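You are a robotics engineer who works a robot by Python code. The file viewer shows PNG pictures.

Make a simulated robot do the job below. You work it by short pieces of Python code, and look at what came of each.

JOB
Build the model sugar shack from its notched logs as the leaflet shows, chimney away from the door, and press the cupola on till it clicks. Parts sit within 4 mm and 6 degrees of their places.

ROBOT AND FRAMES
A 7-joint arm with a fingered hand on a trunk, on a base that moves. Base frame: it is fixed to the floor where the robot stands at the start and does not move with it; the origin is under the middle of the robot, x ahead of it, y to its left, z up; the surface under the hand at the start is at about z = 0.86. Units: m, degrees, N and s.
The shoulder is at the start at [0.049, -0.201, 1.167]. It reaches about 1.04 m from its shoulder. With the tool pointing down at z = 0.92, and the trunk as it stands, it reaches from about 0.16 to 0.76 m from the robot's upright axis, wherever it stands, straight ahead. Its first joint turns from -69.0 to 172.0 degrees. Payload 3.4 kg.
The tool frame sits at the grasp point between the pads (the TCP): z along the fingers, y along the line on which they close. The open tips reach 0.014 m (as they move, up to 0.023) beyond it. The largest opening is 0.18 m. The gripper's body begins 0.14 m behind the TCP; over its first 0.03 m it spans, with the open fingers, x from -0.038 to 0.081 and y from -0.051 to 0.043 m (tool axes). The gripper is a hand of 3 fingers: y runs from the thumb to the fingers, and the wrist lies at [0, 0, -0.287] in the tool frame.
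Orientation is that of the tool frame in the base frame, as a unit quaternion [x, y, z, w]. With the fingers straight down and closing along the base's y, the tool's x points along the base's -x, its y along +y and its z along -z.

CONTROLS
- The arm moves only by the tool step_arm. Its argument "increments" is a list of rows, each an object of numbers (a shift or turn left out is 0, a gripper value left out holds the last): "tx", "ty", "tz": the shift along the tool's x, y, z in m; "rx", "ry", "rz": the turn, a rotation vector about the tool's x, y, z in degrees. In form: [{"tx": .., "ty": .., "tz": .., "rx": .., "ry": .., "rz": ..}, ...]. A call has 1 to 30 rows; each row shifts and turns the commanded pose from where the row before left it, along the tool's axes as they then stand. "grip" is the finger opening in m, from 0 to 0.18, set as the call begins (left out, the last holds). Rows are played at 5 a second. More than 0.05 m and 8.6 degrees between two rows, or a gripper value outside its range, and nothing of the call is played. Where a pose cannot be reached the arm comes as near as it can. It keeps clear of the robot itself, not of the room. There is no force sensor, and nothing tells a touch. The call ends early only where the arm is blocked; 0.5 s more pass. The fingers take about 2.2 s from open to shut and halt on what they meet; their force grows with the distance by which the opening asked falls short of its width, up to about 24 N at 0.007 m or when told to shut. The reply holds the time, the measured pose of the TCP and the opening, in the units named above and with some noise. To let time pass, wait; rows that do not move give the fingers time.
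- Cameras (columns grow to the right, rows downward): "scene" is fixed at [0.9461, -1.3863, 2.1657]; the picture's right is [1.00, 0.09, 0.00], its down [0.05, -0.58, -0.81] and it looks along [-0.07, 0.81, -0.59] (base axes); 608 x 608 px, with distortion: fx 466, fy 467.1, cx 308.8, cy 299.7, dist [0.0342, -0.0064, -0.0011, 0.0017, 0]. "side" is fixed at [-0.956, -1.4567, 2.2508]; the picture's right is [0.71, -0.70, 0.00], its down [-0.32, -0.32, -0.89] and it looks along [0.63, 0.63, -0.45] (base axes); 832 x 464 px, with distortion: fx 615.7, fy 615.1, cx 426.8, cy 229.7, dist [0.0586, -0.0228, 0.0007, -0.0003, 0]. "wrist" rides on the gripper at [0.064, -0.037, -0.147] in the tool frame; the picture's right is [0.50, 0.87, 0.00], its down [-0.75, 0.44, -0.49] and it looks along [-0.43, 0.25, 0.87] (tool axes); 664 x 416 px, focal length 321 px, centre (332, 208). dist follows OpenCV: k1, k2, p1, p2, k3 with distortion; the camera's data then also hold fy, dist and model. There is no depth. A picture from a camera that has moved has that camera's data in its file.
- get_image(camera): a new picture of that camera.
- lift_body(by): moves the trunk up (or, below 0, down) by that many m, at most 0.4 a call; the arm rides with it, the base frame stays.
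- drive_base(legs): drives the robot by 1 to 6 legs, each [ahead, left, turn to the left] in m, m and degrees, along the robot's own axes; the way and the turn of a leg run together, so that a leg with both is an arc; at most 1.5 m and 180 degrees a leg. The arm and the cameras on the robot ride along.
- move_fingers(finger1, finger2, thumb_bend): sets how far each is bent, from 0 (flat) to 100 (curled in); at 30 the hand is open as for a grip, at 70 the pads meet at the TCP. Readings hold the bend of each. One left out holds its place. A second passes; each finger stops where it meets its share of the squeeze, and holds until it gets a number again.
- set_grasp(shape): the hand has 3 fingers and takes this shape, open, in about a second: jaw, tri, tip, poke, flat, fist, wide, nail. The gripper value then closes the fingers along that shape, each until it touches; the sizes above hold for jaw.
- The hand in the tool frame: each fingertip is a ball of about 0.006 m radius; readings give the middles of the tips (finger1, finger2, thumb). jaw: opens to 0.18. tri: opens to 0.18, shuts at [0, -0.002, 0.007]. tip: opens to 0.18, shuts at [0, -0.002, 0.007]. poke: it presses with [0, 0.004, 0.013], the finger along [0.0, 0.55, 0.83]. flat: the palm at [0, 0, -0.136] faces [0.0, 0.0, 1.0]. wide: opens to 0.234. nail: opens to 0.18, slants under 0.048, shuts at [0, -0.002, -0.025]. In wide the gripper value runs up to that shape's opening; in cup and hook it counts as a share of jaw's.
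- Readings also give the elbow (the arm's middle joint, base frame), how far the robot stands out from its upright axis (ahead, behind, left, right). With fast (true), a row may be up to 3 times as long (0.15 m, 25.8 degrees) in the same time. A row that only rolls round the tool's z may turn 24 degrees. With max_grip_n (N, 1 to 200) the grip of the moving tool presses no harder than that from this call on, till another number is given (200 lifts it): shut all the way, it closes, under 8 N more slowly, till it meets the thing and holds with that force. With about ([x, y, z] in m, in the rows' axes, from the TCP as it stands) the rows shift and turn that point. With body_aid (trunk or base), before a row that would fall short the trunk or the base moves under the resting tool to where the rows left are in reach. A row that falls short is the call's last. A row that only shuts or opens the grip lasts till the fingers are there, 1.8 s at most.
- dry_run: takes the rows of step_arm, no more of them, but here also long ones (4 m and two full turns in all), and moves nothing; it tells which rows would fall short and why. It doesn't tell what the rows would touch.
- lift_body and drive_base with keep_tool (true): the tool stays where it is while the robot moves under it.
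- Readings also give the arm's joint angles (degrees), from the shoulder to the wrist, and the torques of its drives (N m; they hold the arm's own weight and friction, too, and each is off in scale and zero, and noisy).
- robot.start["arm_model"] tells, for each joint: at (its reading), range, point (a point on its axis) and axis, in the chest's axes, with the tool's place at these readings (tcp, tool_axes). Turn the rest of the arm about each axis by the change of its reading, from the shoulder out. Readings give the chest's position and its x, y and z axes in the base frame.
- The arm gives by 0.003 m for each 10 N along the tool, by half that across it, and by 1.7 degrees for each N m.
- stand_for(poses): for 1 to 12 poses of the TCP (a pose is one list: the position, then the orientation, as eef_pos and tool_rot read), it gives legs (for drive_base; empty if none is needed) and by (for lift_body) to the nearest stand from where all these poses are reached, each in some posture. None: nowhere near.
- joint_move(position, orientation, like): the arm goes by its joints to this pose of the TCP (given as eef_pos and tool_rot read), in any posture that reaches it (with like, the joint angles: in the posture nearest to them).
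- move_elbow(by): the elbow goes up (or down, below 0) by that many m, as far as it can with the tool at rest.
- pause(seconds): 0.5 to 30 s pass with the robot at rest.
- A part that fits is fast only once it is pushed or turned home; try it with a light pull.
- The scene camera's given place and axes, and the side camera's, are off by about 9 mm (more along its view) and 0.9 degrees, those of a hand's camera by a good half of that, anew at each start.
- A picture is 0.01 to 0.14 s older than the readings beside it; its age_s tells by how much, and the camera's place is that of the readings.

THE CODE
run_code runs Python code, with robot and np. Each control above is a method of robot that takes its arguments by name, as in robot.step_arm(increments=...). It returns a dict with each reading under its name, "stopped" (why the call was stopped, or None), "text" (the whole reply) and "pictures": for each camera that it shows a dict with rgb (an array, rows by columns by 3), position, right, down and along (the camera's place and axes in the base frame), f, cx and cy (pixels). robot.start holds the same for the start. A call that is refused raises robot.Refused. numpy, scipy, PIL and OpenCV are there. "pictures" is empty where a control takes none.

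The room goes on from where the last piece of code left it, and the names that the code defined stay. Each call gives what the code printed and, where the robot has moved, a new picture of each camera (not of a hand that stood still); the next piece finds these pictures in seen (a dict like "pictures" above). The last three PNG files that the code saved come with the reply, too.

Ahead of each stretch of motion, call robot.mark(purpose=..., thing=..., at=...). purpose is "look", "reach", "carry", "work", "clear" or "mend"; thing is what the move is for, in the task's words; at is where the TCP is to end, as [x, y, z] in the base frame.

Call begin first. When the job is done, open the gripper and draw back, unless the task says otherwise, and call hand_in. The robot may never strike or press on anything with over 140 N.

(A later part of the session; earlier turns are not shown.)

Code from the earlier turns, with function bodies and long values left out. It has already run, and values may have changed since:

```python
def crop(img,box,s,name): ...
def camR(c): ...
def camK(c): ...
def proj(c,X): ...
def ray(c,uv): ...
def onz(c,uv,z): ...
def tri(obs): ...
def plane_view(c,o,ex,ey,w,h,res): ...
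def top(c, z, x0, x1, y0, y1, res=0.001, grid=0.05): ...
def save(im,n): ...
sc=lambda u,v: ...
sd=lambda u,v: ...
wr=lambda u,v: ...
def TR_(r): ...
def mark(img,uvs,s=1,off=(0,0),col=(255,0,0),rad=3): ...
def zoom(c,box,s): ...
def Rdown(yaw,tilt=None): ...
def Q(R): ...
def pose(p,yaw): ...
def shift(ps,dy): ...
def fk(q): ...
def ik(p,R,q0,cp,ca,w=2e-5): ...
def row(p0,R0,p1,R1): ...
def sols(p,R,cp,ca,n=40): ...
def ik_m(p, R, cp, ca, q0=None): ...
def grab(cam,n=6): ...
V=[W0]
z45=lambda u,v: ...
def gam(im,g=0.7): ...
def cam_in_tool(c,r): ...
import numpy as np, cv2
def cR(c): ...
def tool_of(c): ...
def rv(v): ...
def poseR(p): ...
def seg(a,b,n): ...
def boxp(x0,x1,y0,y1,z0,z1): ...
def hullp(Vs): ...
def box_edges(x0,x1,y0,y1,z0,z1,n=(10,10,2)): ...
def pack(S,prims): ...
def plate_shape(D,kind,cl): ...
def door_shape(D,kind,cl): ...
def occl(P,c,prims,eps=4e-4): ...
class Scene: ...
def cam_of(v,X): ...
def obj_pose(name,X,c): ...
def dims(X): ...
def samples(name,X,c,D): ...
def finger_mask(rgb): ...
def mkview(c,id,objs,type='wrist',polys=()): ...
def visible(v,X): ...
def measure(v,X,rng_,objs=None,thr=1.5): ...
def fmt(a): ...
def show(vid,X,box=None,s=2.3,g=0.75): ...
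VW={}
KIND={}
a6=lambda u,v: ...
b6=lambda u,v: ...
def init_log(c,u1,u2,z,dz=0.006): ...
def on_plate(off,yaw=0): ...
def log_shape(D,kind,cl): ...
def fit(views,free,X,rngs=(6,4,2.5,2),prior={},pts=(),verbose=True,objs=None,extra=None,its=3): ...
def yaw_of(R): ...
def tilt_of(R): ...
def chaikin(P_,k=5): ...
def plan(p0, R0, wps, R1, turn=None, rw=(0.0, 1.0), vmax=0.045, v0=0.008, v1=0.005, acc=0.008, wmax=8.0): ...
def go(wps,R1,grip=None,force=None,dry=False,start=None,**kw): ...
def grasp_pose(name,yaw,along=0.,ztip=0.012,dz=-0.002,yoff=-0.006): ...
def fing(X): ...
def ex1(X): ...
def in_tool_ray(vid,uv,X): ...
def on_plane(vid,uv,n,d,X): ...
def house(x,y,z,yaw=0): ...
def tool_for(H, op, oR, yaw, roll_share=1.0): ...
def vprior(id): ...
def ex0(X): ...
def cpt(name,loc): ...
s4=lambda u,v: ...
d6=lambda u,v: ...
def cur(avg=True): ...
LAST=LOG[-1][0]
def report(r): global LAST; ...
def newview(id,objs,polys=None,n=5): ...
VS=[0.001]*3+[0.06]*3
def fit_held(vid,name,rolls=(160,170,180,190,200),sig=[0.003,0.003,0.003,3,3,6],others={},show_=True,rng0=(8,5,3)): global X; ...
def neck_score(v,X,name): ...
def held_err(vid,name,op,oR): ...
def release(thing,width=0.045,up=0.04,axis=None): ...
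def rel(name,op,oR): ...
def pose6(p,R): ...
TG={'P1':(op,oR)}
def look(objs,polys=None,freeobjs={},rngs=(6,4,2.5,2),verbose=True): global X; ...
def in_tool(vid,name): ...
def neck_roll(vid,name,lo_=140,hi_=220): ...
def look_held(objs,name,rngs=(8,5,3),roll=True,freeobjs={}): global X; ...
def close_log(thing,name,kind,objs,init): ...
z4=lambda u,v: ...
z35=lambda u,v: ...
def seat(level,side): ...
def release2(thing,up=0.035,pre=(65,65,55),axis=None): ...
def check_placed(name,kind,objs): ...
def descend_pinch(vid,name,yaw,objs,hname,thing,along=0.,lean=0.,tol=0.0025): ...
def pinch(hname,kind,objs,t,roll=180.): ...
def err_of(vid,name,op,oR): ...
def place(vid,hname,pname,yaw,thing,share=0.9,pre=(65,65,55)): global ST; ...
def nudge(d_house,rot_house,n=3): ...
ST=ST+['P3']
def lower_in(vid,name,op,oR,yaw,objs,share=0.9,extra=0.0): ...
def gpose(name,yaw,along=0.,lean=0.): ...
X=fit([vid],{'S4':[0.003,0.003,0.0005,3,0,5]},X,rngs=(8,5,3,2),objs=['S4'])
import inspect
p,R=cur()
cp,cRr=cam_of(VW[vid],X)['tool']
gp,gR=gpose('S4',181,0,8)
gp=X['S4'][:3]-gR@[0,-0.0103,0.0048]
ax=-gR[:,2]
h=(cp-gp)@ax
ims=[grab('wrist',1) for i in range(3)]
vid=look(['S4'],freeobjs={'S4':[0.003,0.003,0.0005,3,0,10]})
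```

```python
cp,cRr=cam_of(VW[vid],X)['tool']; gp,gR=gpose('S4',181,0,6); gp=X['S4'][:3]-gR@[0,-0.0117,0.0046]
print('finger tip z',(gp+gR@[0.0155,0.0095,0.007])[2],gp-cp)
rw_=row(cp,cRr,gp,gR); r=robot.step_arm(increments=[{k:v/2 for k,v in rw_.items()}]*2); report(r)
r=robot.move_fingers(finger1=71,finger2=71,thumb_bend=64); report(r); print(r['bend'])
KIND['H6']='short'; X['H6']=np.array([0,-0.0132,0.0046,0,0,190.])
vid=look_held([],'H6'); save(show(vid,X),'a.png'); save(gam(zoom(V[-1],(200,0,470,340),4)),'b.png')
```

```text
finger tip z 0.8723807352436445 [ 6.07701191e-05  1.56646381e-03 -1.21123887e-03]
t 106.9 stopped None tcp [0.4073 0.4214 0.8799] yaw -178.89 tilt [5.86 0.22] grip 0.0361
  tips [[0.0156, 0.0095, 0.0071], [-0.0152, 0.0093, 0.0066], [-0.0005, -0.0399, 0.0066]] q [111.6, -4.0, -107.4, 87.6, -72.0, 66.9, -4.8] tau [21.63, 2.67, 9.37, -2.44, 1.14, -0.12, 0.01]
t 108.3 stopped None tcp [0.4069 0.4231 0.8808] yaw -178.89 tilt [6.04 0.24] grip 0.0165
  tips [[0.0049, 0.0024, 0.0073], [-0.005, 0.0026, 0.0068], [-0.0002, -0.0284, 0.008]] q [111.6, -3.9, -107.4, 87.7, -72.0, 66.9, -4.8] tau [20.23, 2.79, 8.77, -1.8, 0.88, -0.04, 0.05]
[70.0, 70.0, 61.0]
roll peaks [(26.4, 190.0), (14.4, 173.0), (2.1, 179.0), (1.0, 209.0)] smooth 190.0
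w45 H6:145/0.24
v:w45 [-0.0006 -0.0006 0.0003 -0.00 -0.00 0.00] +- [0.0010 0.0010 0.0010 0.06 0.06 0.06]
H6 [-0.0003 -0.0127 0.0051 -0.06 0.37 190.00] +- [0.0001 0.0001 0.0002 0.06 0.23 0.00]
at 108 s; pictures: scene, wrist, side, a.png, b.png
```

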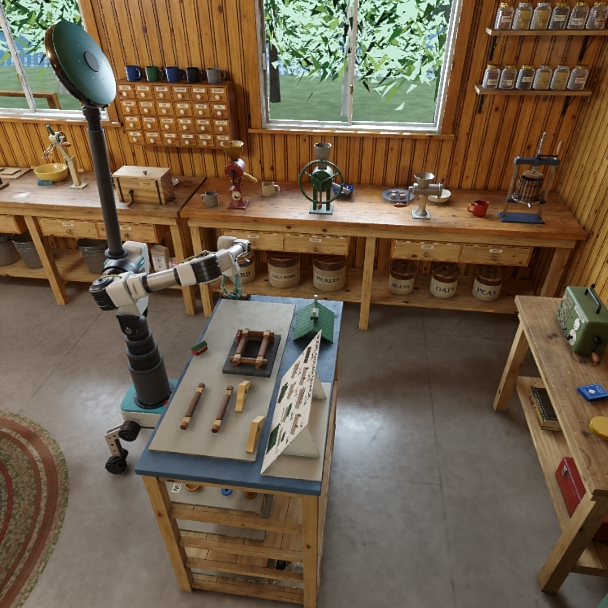

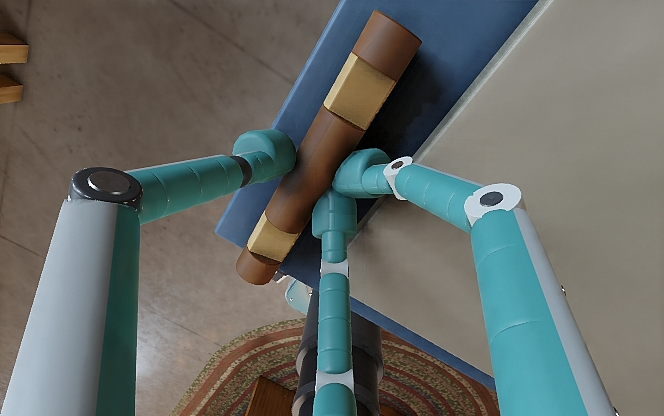

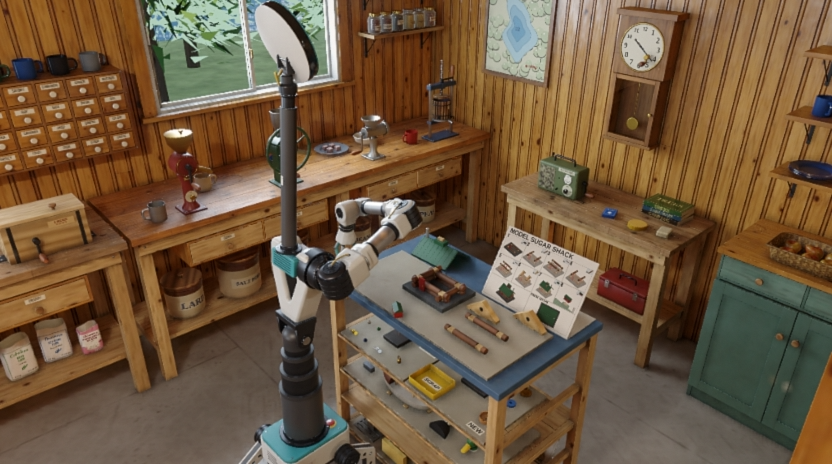

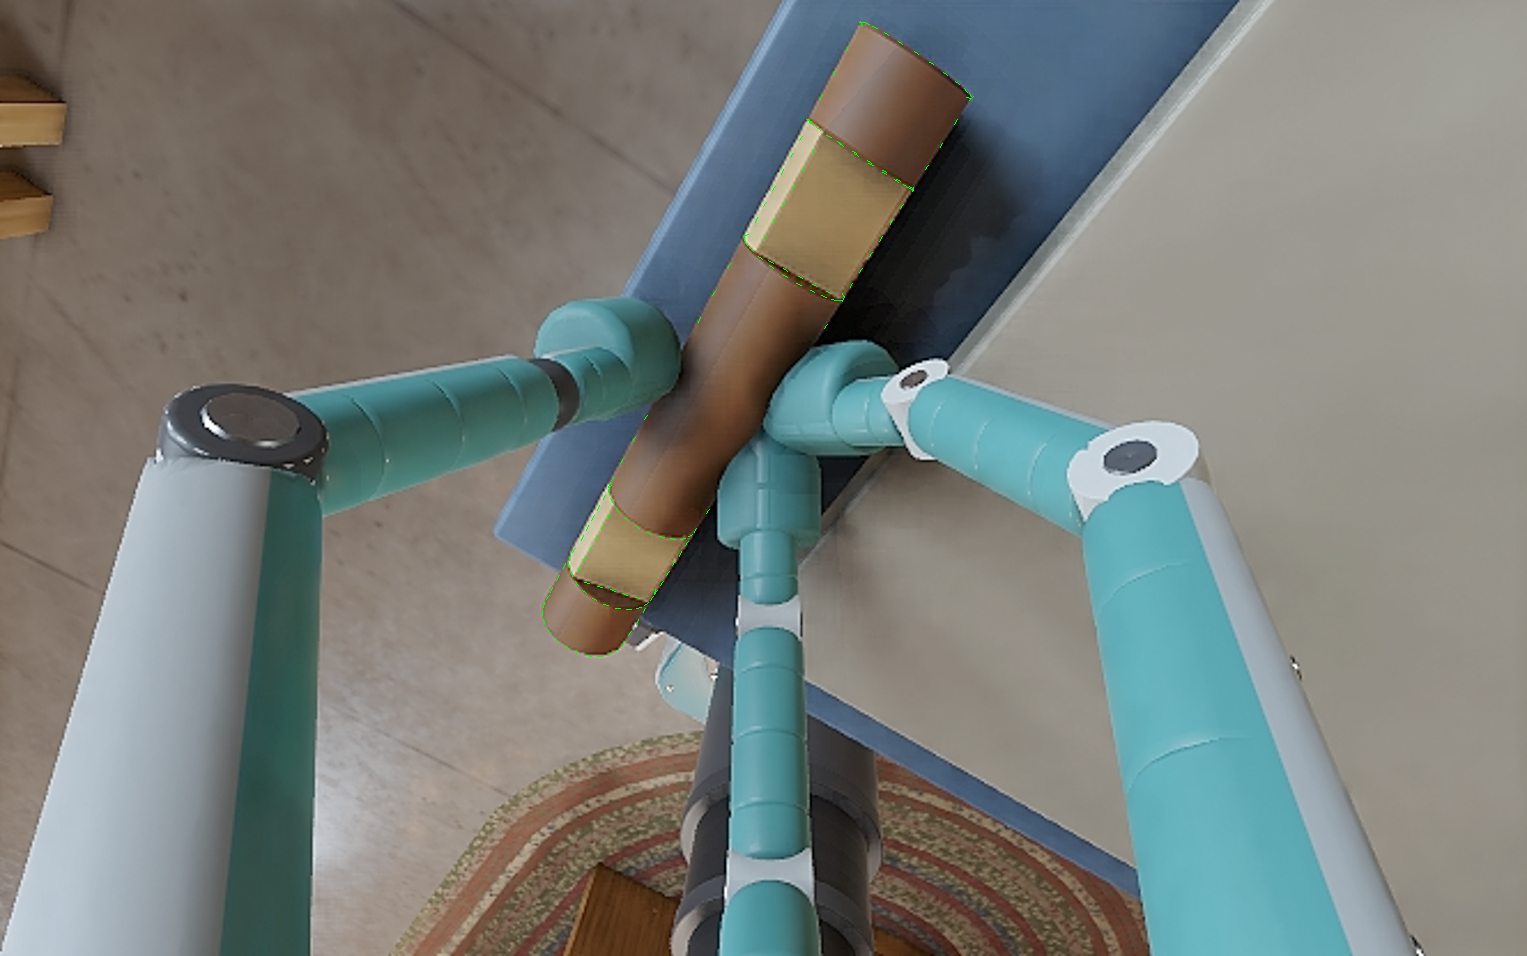

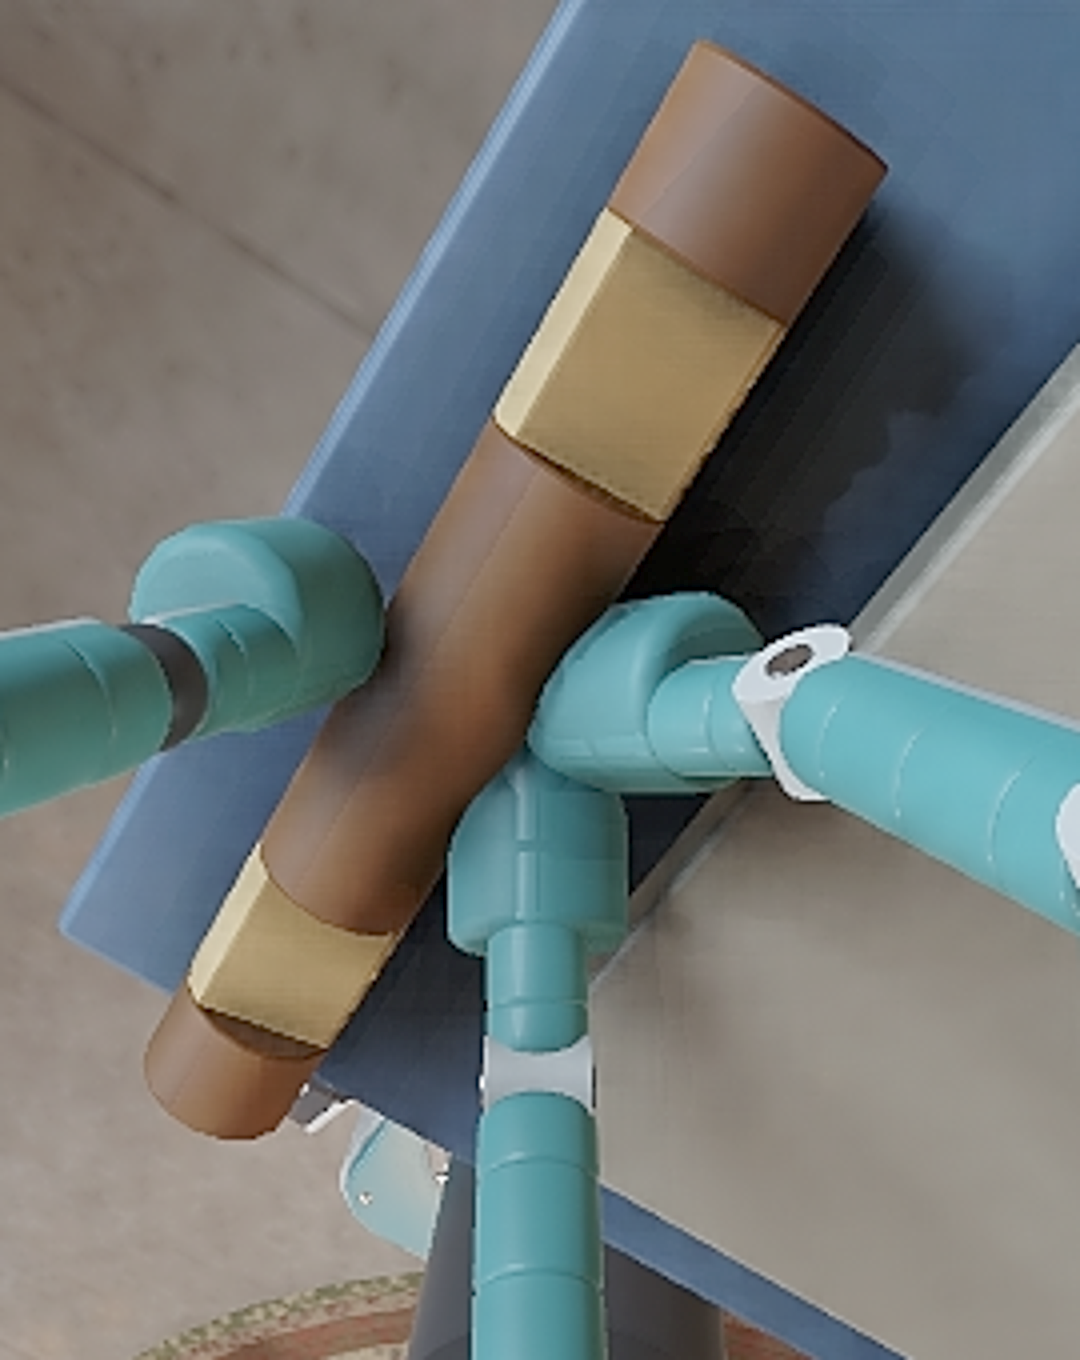

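```python
TG['P6']=seat(3,-1); op,oR=TG['P6']; tp,tR=tool_for(X['H6'],op,oR,180,0.95); p,R=cur(); print(p,tp,yaw_of(tR),tilt_of(tR))
robot.mark(purpose='carry',thing='short log',at=tp.tolist())
r=go([p+[0,0,0.055],[p[0]+0.03,p[1]-0.08,1.0],[tp[0]-0.02,tp[1]+0.08,1.01],tp+[0,0.0,0.06],tp+[0,0.0,0.028]],tR,rw=(0.15,0.8),v0=0.004,v1=0.005,acc=0.005)
vid=look_held(ST,'H6',roll=True); held_err(vid,'H6',op,oR); save(show(vid,X),'a.png')
```

```text
[0.40693822 0.42312424 0.88080007] [ 0.57535405 -0.06046632  0.93958985] 178.25821403269018 [-9.49  0.65]
21 rows
t 113.0 stopped None tcp [ 0.5759 -0.0626  0.9679] yaw 178.50 tilt [-9.83  0.55] grip 0.0164
  tips [[0.0049, 0.0024, 0.0073], [-0.005, 0.0026, 0.0068], [-0.0002, -0.0284, 0.008]] q [122.0, 44.5, -115.2, 88.0, -78.8, 91.4, -49.8] tau [20.92, -4.11, 9.61, -2.2, 0.92, -0.12, 0.1]
roll peaks [(18.2, 190.0), (12.0, 173.0), (1.5, 179.0), (1.1, 215.0)] smooth 190.0
w46 F:3/1.63 B:4/0.10 plate:15/1.24 door:9/1.19 P1:18/0.52 P2:39/0.48 P3:35/0.34 P4:45/0.36 P5:33/0.49 H6:139/0.23
v:w46 [0.0036 -0.0025 0.0010 0.01 0.01 0.03] +- [0.0001 0.0001 0.0002 0.05 0.06 0.04]
H6 [-0.0001 -0.0126 0.0054 -0.21 0.49 190.00] +- [0.0001 0.0001 0.0002 0.06 0.21 0.00]
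off (house along, across, up) mm [-4.1 -3.4 28.2] rot (own x,y,z) deg [-0.2  0.1  0.4]
at 113 s; pictures: scene, wrist, side, a.png
```

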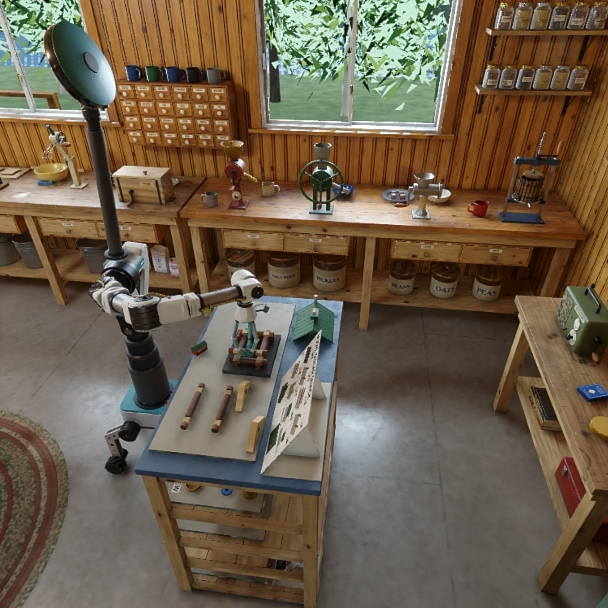

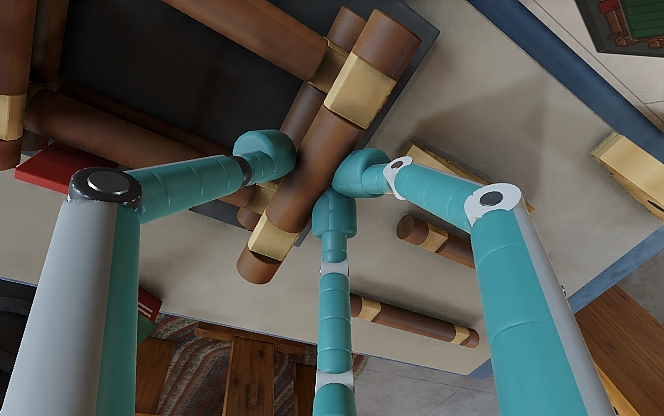

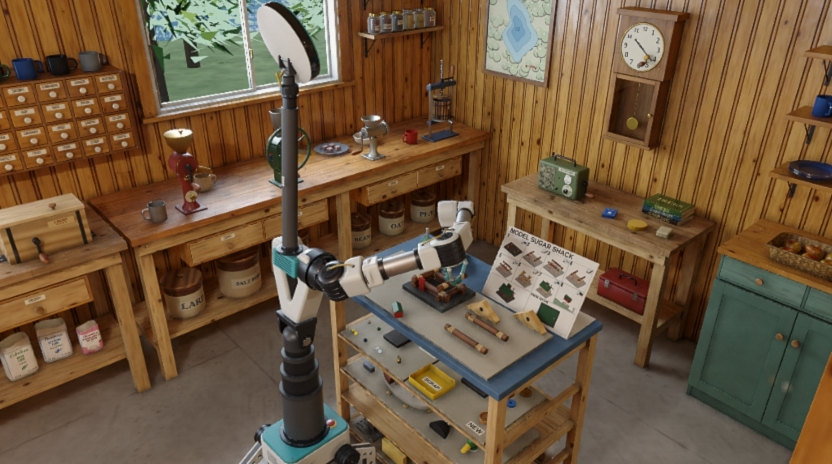

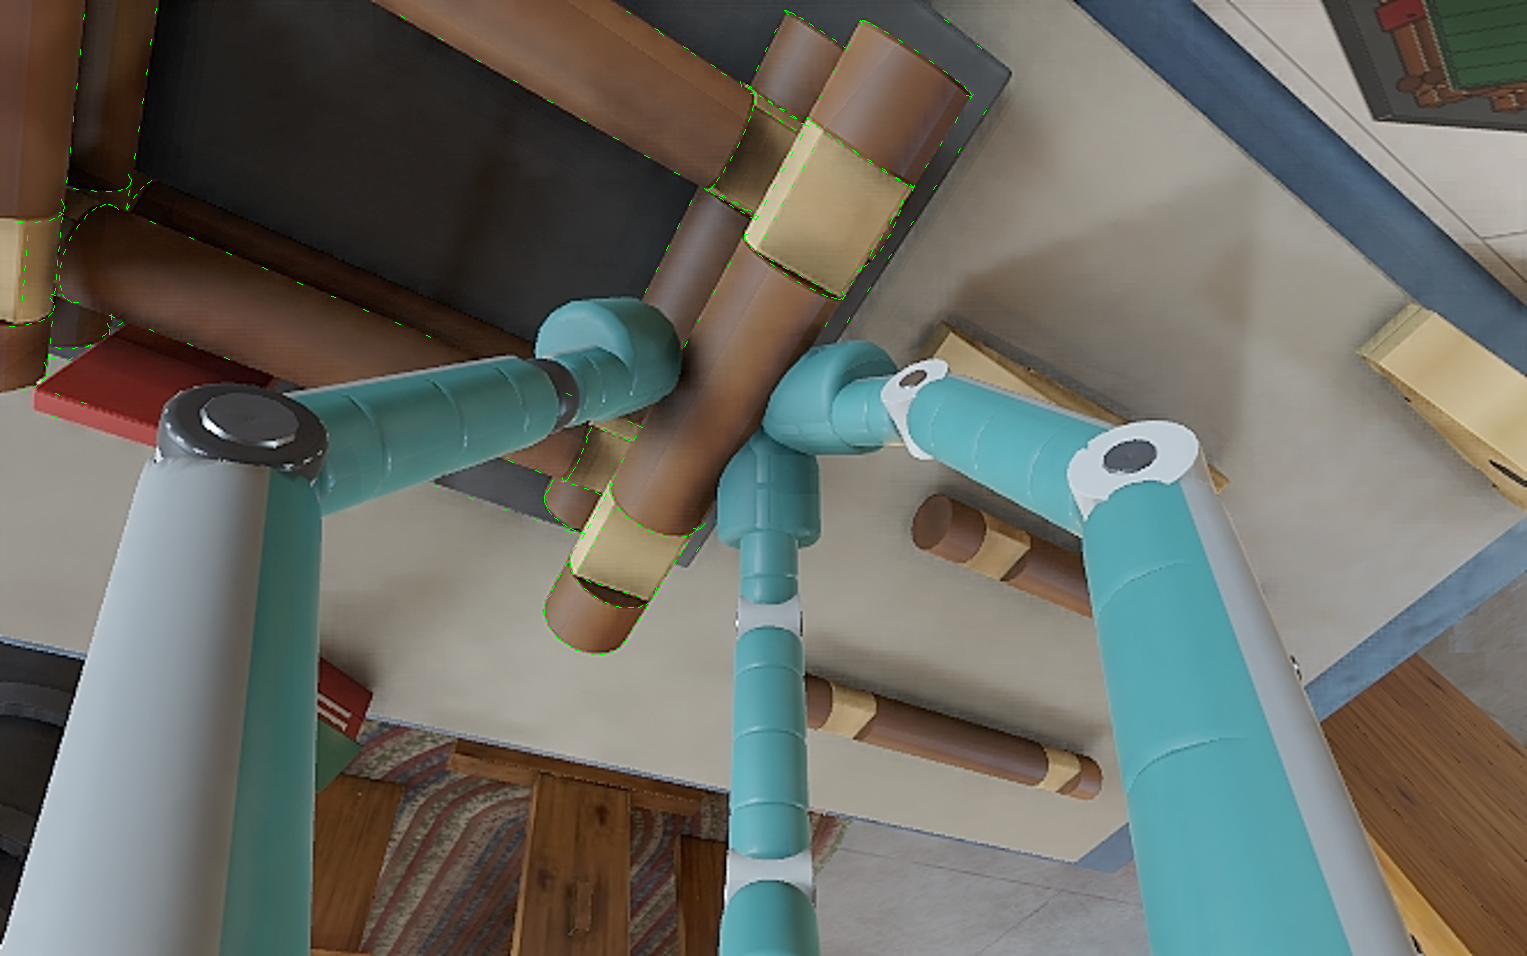

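```python
def approach(vid,name,op,oR,yaw,objs,hh=0.0145,share=0.9):
    cp,cRr=held_err(vid,name,op,oR)
    tp,tR=tool_for(X[name],op,oR,yaw,share); h=cp[2]-tp[2]
    r=go([tp+[0,0,hh+(h-hh)*0.4],tp+[0,0,hh]],tR,start=(cp,cRr),rw=(0,0.8),vmax=0.005,v0=0.004,v1=0.003,acc=0.001)
    vid=look_held(objs,name,rngs=(5,3),roll=False); held_err(vid,name,op,oR); return vid
vid=approach(vid,'H6',op,oR,180,ST,share=0.95); save(show(vid,X),'a.png')
```

```text
off (house along, across, up) mm [-4.1 -3.4 28.2] rot (own x,y,z) deg [-0.2  0.1  0.4]
4 rows
t 114.1 stopped None tcp [ 0.5732 -0.0556  0.9544] yaw 177.98 tilt [-9.21  0.8 ] grip 0.0164
  tips [[0.0049, 0.0024, 0.0073], [-0.005, 0.0026, 0.0068], [-0.0002, -0.0284, 0.008]] q [120.9, 44.5, -115.2, 88.9, -79.0, 90.2, -48.3] tau [21.27, -3.06, 9.87, -2.27, 0.93, -0.16, 0.1]
w47 F:1/2.41 B:6/0.11 plate:15/1.09 door:4/1.80 P1:8/1.33 P2:23/1.03 P3:35/0.46 P4:34/0.27 P5:17/1.25 H6:142/0.21
v:w47 [0.0018 -0.0020 0.0021 -0.01 0.02 0.03] +- [0.0001 0.0001 0.0002 0.06 0.06 0.04]
H6 [-0.0001 -0.0126 0.0055 -0.16 0.44 190.00] +- [0.0001 0.0001 0.0002 0.06 0.21 0.00]
off (house along, across, up) mm [ 3.7  0.2 15.2] rot (own x,y,z) deg [-0.8 -0.1 -0.1]
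at 114 s; pictures: scene, wrist, side, a.png
```

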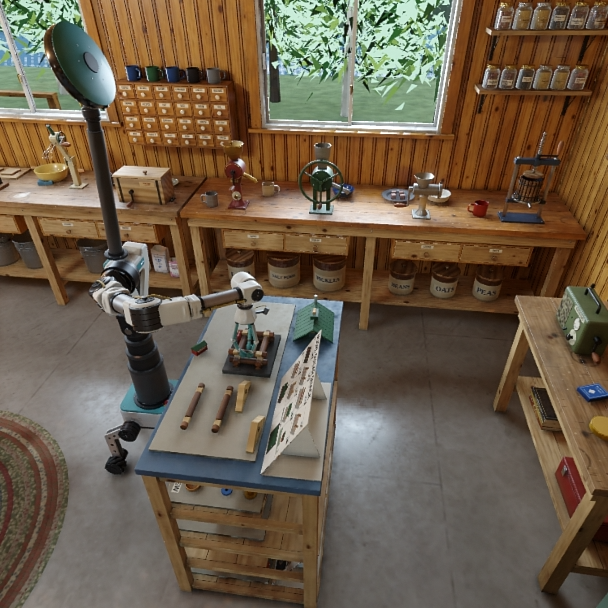

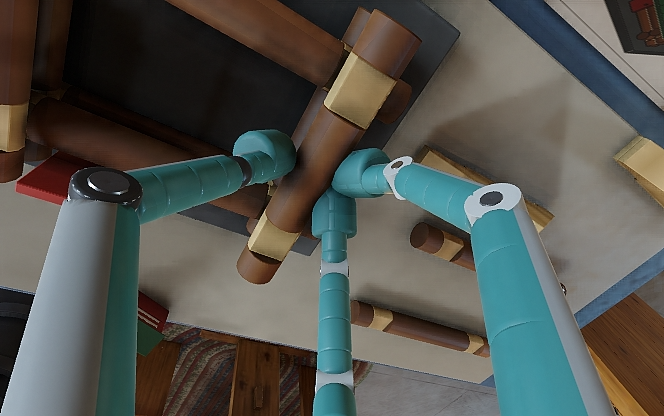

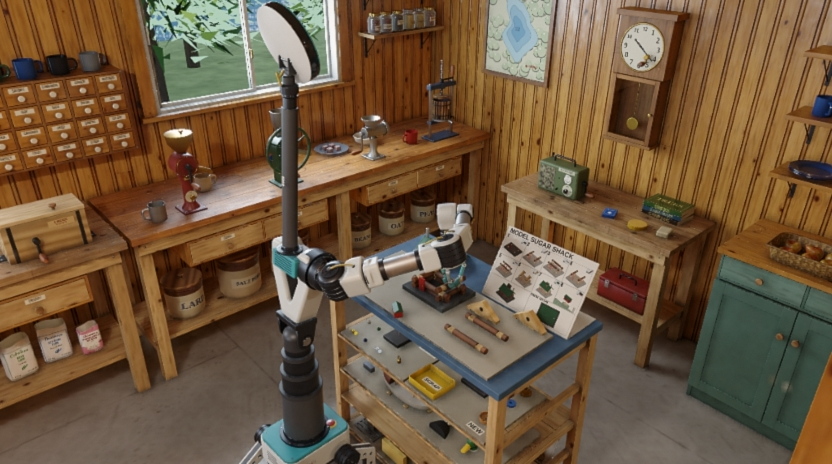

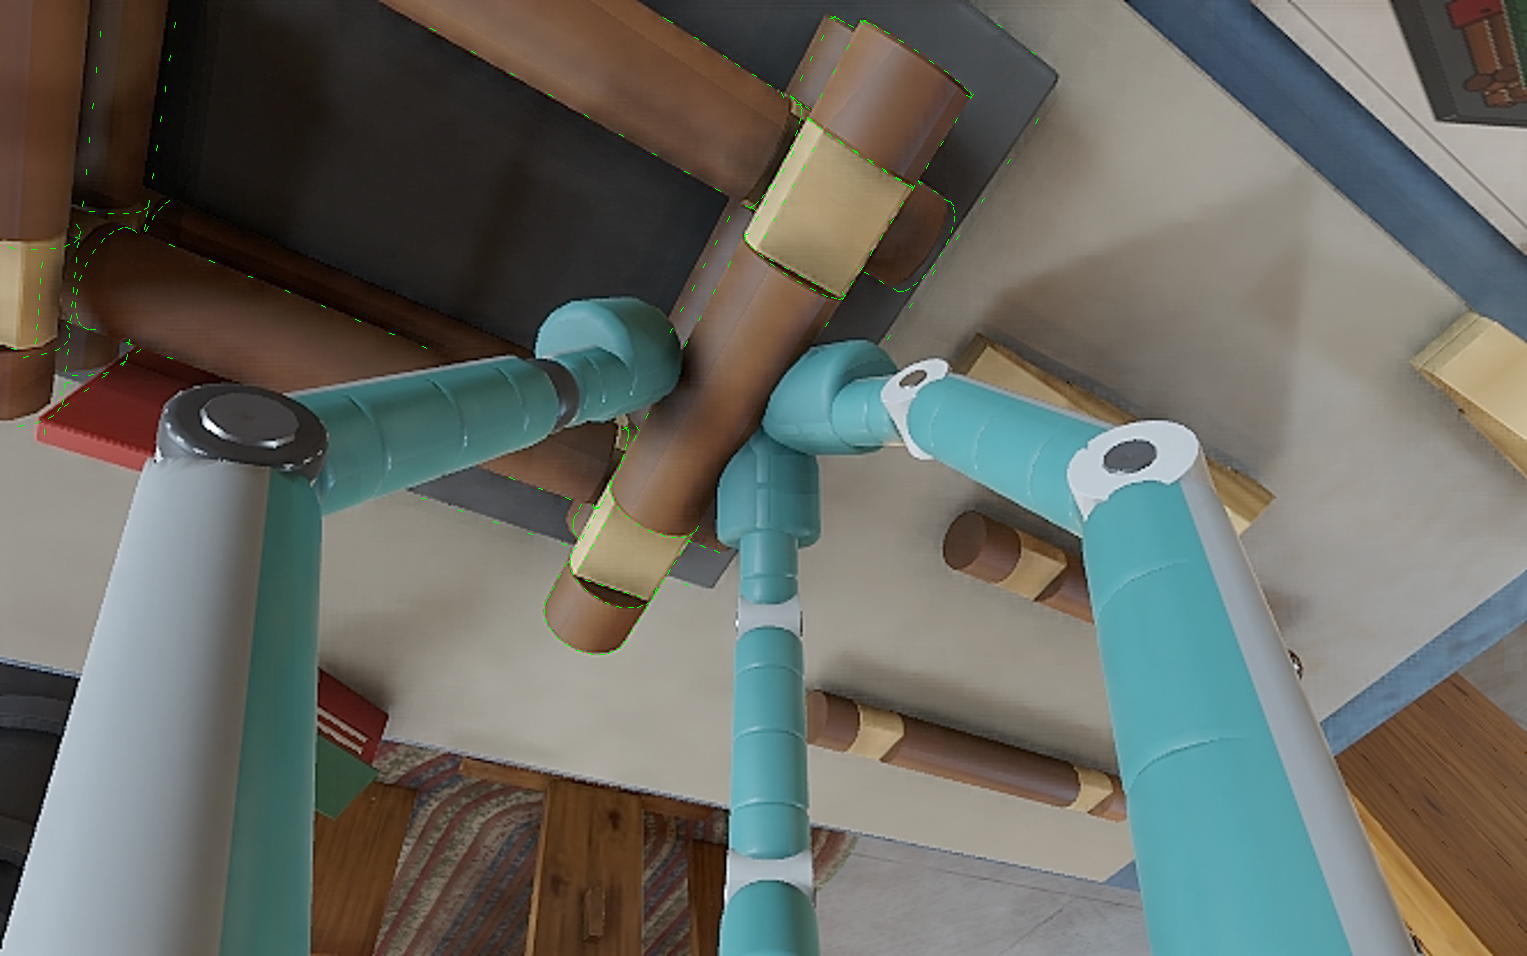

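```python
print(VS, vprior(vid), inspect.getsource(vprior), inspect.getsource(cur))
def refit(vid,name=None,rngs=(10,7,5,3,2),init=None):
    global X
    if init is not None: X['v:'+vid]=np.array(init,float)
    fr={'v:'+vid:[0.004,0.004,0.003,0.1,0.1,0.1]}
    if name: fr[name]=[0.003,0.003,0.003,3,3,0]
    X=fit([vid],fr,X,rngs=rngs,prior={'v:'+vid:vprior(vid)})
refit(vid,'H6',init=[0.002,-0.005,0.001,0,0,0]); held_err(vid,'H6',op,oR); save(show(vid,X),'a.png')
```

```text
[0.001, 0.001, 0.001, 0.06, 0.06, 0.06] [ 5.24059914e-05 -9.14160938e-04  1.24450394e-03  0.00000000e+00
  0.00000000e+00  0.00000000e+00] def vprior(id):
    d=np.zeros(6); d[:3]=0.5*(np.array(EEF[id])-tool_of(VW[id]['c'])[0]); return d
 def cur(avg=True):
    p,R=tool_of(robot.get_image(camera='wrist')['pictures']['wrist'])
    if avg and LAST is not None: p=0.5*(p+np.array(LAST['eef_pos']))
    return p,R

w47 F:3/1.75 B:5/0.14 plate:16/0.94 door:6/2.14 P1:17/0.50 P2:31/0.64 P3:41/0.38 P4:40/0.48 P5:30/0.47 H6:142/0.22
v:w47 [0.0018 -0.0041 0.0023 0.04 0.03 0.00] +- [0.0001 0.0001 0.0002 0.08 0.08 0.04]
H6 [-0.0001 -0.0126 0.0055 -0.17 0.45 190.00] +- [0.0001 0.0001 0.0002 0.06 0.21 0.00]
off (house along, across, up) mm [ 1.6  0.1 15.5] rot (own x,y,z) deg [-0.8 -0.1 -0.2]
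at 114 s; pictures: a.png
```

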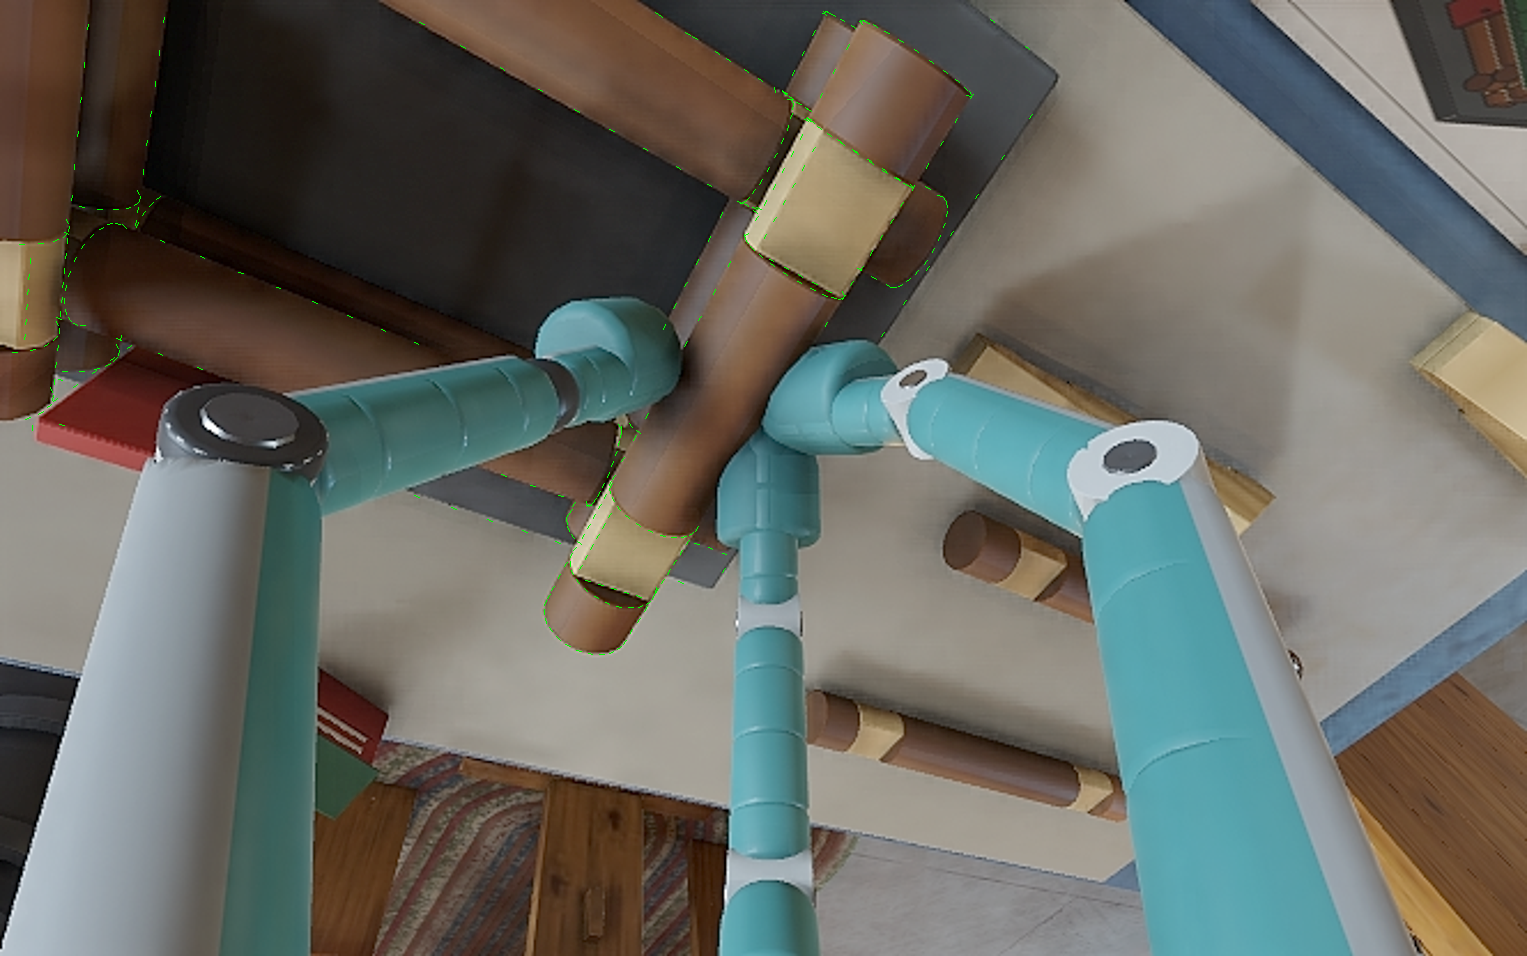

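```python
def finish(vid,hname,pname,yaw,thing,gain=0.75,share=0.9,pre=(65,65,55),rel_=True):
    global ST
    op,oR=TG[pname]; cp,cRr=held_err(vid,hname,op,oR); tp,tR=tool_for(X[hname],op,oR,yaw,share)
    # keep the hand's lean; shift only
    c=cam_of(VW[vid],X); hp,_=obj_pose(hname,X,c); d=op-hp; d[:2]*=gain; h=-d[2]
    dy=(yaw_of(tR)-yaw_of(cRr)+180)%360-180; R1=rv([0,0,dy*gain])@cRr
    r=go([cp+[d[0],d[1],-min(0.003,h*0.2)],cp+[d[0],d[1],-h*0.45],cp+d],R1,start=(cp,cRr),rw=(0,0.3),vmax=0.004,v0=0.003,v1=0.002,acc=0.001)
    vid=look_held(ST,hname,rngs=(9,6,4,3),roll=False); held_err(vid,hname,op,oR)
    e,a=err_of(vid,hname,op,oR); save(show(vid,X),'a.png')
    if np.abs(e[:2]).max()>0.0013 or e[2]>0.002 or e[2]<-0.002 or np.abs(a[1:]).max()>1.0 or LAST['stopped']:
        print('NOT SEATED'); return vid
    if not rel_: return vid
    release2(thing,pre=pre,axis=[0,0,1]); vid=check_placed(pname,KIND[hname],ST); ST=ST+[pname]; save(show(vid,X),'b.png'); return vid
vid=finish(vid,'H6','P6',180,'short log',share=0.95)
```

```text
off (house along, across, up) mm [ 1.6  0.1 15.5] rot (own x,y,z) deg [-0.8 -0.1 -0.2]
5 rows
t 115.3 stopped None tcp [ 0.5715 -0.0585  0.9409] yaw 178.12 tilt [-9.21  0.68] grip 0.0164
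  tips [[0.0049, 0.0024, 0.0073], [-0.005, 0.0026, 0.0068], [-0.0002, -0.0284, 0.008]] q [119.7, 44.9, -115.5, 89.3, -79.9, 89.0, -48.0] tau [19.64, -2.89, 8.97, -2.05, 1.03, -0.14, 0.0]
w48 F:5/1.24 B:6/0.30 plate:15/0.91 door:6/1.76 P1:19/0.24 P2:29/0.34 P3:45/0.89 P4:35/0.40 P5:6/0.42 H6:135/0.15
v:w48 [0.0037 -0.0014 -0.0000 0.01 0.03 0.01] +- [0.0001 0.0001 0.0001 0.05 0.06 0.04]
H6 [0.0000 -0.0125 0.0054 -0.21 0.59 190.00] +- [0.0001 0.0001 0.0002 0.06 0.20 0.00]
off (house along, across, up) mm [0.7 0.6 0.2] rot (own x,y,z) deg [-0.8  0.1  0. ]
t 117.7 stopped None tcp [ 0.572  -0.0571  0.9744] yaw 178.12 tilt [-9.22  0.74] grip 0.0368
  tips [[0.0145, 0.0089, 0.0071], [-0.0145, 0.0092, 0.0072], [0.0001, -0.0398, 0.0066]] q [122.0, 44.5, -114.8, 88.3, -78.1, 91.7, -48.9] tau [21.95, -3.17, 9.87, -2.22, 1.02, 0.02, 0.03]
w49 F:9/1.34 B:6/0.68 plate:17/1.22 door:4/2.12 P1:20/0.58 P2:28/0.33 P3:45/0.65 P4:49/0.40 P5:42/0.38 P6:141/0.23
v:w49 [0.0034 -0.0011 0.0000 0.03 0.00 0.05] +- [0.0001 0.0001 0.0002 0.05 0.06 0.04]
P6 [0.5751 -0.0483 0.9328 178.46 0.04 -2.84] +- [0.0001 0.0001 0.0004 0.12 0.34 0.81]
P6 off mm [0.5 0.3 0.3] rot deg [-2.8  0.   0.1]
at 118 s; pictures: scene, wrist, side, a.png, b.png
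```

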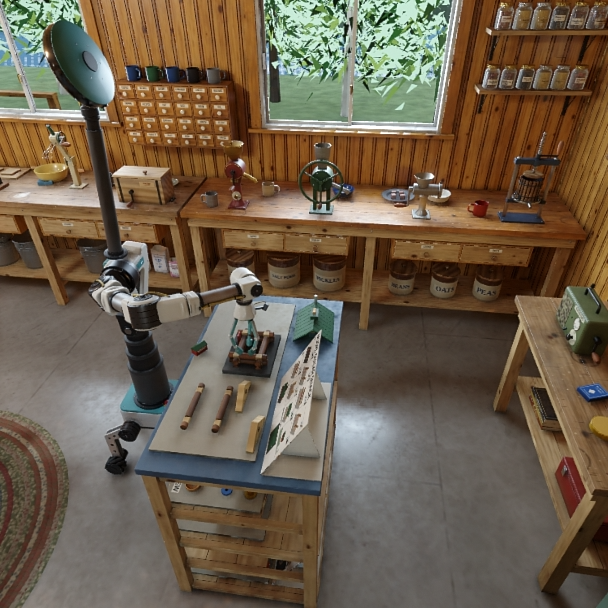

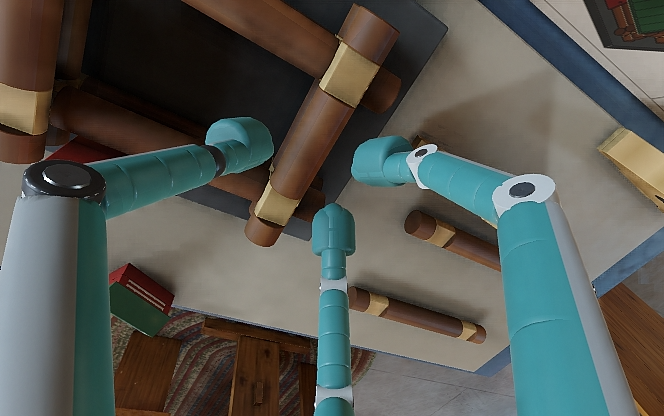

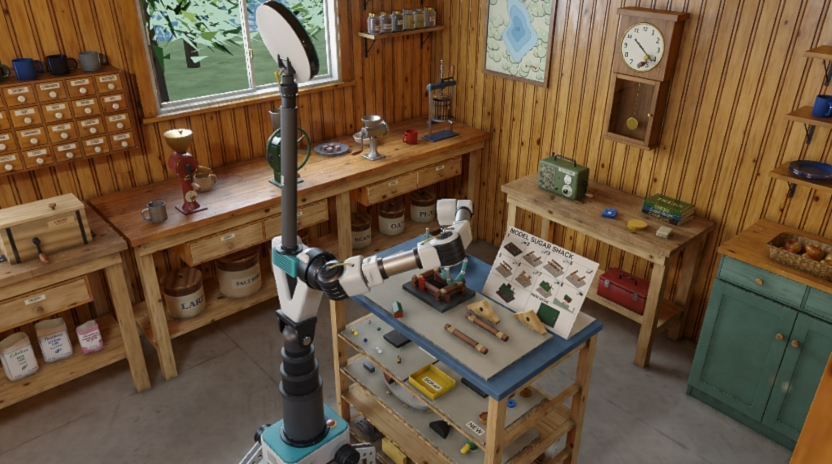

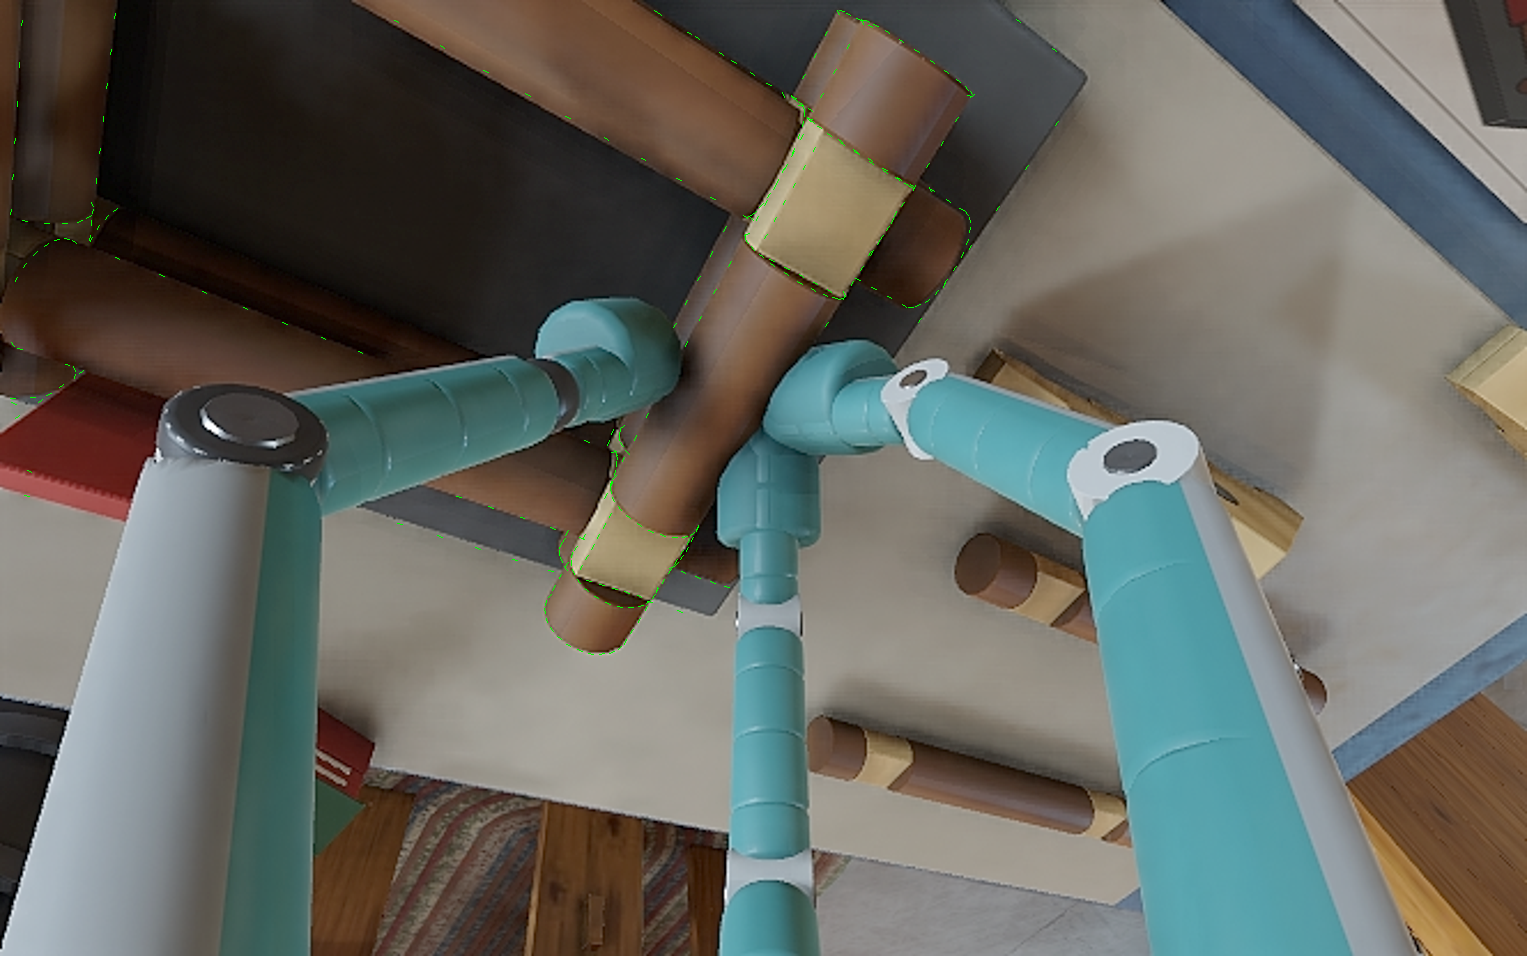

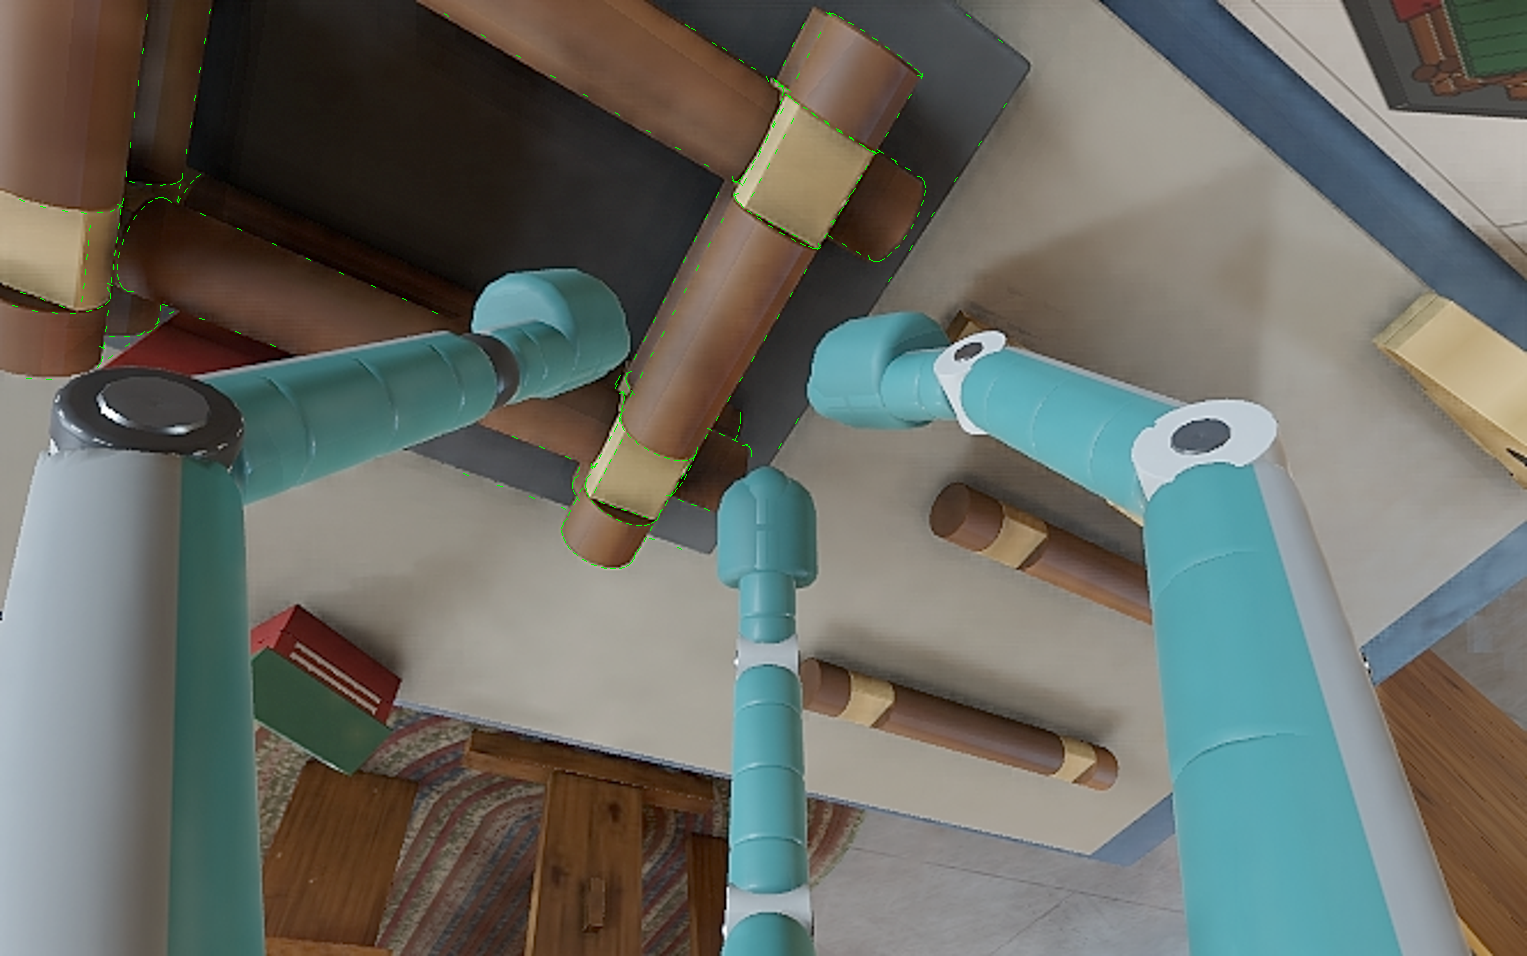

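```python
for v in ['w46','w47','w48','w49']:
    VW[v]['objs']=list(dict.fromkeys(VW[v]['objs']+['L2','L3']))
print(X['L2'],X['L3'])
X=fit(['w46','w47','w48','w49'],{'L2':[0.004,0.004,0.0005,2,0,5],'L3':[0.004,0.004,0.0005,2,0,5]},X,rngs=(6,4,2.5,2),objs=['L2','L3'])
def around(vid,P,half=60,s=4):
    c=cam_of(VW[vid],X); u=proj(c,np.array([P]))[0]; H_,W_=VW[vid]['mask'].shape
    x0=int(np.clip(u[0]-half,0,W_-2*half)); y0=int(np.clip(u[1]-half,0,H_-2*half)); box=(x0,y0,x0+2*half,y0+2*half)
    im=gam(zoom(VW[vid]['c'],box,s)).copy(); cv2.putText(im,vid+' %d,%d'%(x0,y0),(3,16),0,0.55,(255,255,0),2); return im,u
for P in ([0.59,-0.21,0.9],[0.67,-0.37,0.9]):
    L=[]
    for v in VW:
        c=cam_of(VW[v],X); u=proj(c,np.array([P]))[0]; H_,W_=VW[v]['mask'].shape
        if 0<u[0]<W_ and 0<u[1]<H_ and (np.array(P)-c['position'])@c['along']>0: L.append((v,np.round(u).astype(int).tolist(),bool(VW[v]['mask'][int(u[1]),int(u[0])])))
    print(L)
```

```text
[ 0.41798594 -0.27609399  0.88797258 88.41030736  0.          2.31405603] [ 0.52875933 -0.27916367  0.88802114 88.37927207  0.          0.89947709]
w46 L2:135/0.35 L3:86/0.36
w47 L2:118/0.21 L3:81/0.27
w48 L2:112/0.41 L3:70/0.37
w49 L2:153/0.34 L3:91/0.25
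L2 [0.4183 -0.2767 0.8879 88.42 0.00 -0.60] +- [0.0003 0.0003 0.0003 0.06 0.00 0.71]
L3 [0.5289 -0.2798 0.8876 88.43 0.00 -1.23] +- [0.0002 0.0003 0.0004 0.12 0.00 0.91]
[('w0', [354, 284], False), ('w1', [235, 233], False), ('s1', [243, 393], False), ('d1', [483, 310], False), ('w33', [253, 359], False), ('w34', [256, 386], False), ('w35', [263, 353], False), ('w39', [626, 284], False), ('w40', [649, 308], False), ('w41', [617, 279], False), ('w46', [478, 195], True), ('w47', [497, 203], True), ('w48', [507, 213], True), ('w49', [485, 191], True)]
[('w0', [236, 279], False), ('w1', [103, 227], False), ('s1', [256, 429], False), ('d1', [529, 319], False), ('w46', [659, 187], False)]
at 118 s; pictures: none, as the robot has not moved
```

```python
def cropv(vid,box,s):
    im=gam(zoom(VW[vid]['c'],box,s)).copy(); cv2.putText(im,vid+' %d,%d x%g'%(box[0],box[1],s),(3,16),0,0.55,(255,255,0),2); return im
save(np.vstack([cropv('w0',(150,220,450,340),5),cropv('w1',(20,160,320,290),5)]),'a.png')
save(np.vstack([cropv('w33',(100,296,400,416),5),cropv('w35',(100,296,400,416),5)]),'b.png')
save(np.hstack([cropv('d1',(455,285,565,345),8)[:480],cropv('s1',(220,375,280,455),6)[:480]]),'c.png')
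```

```text
at 118 s; pictures: a.png, b.png, c.png
```

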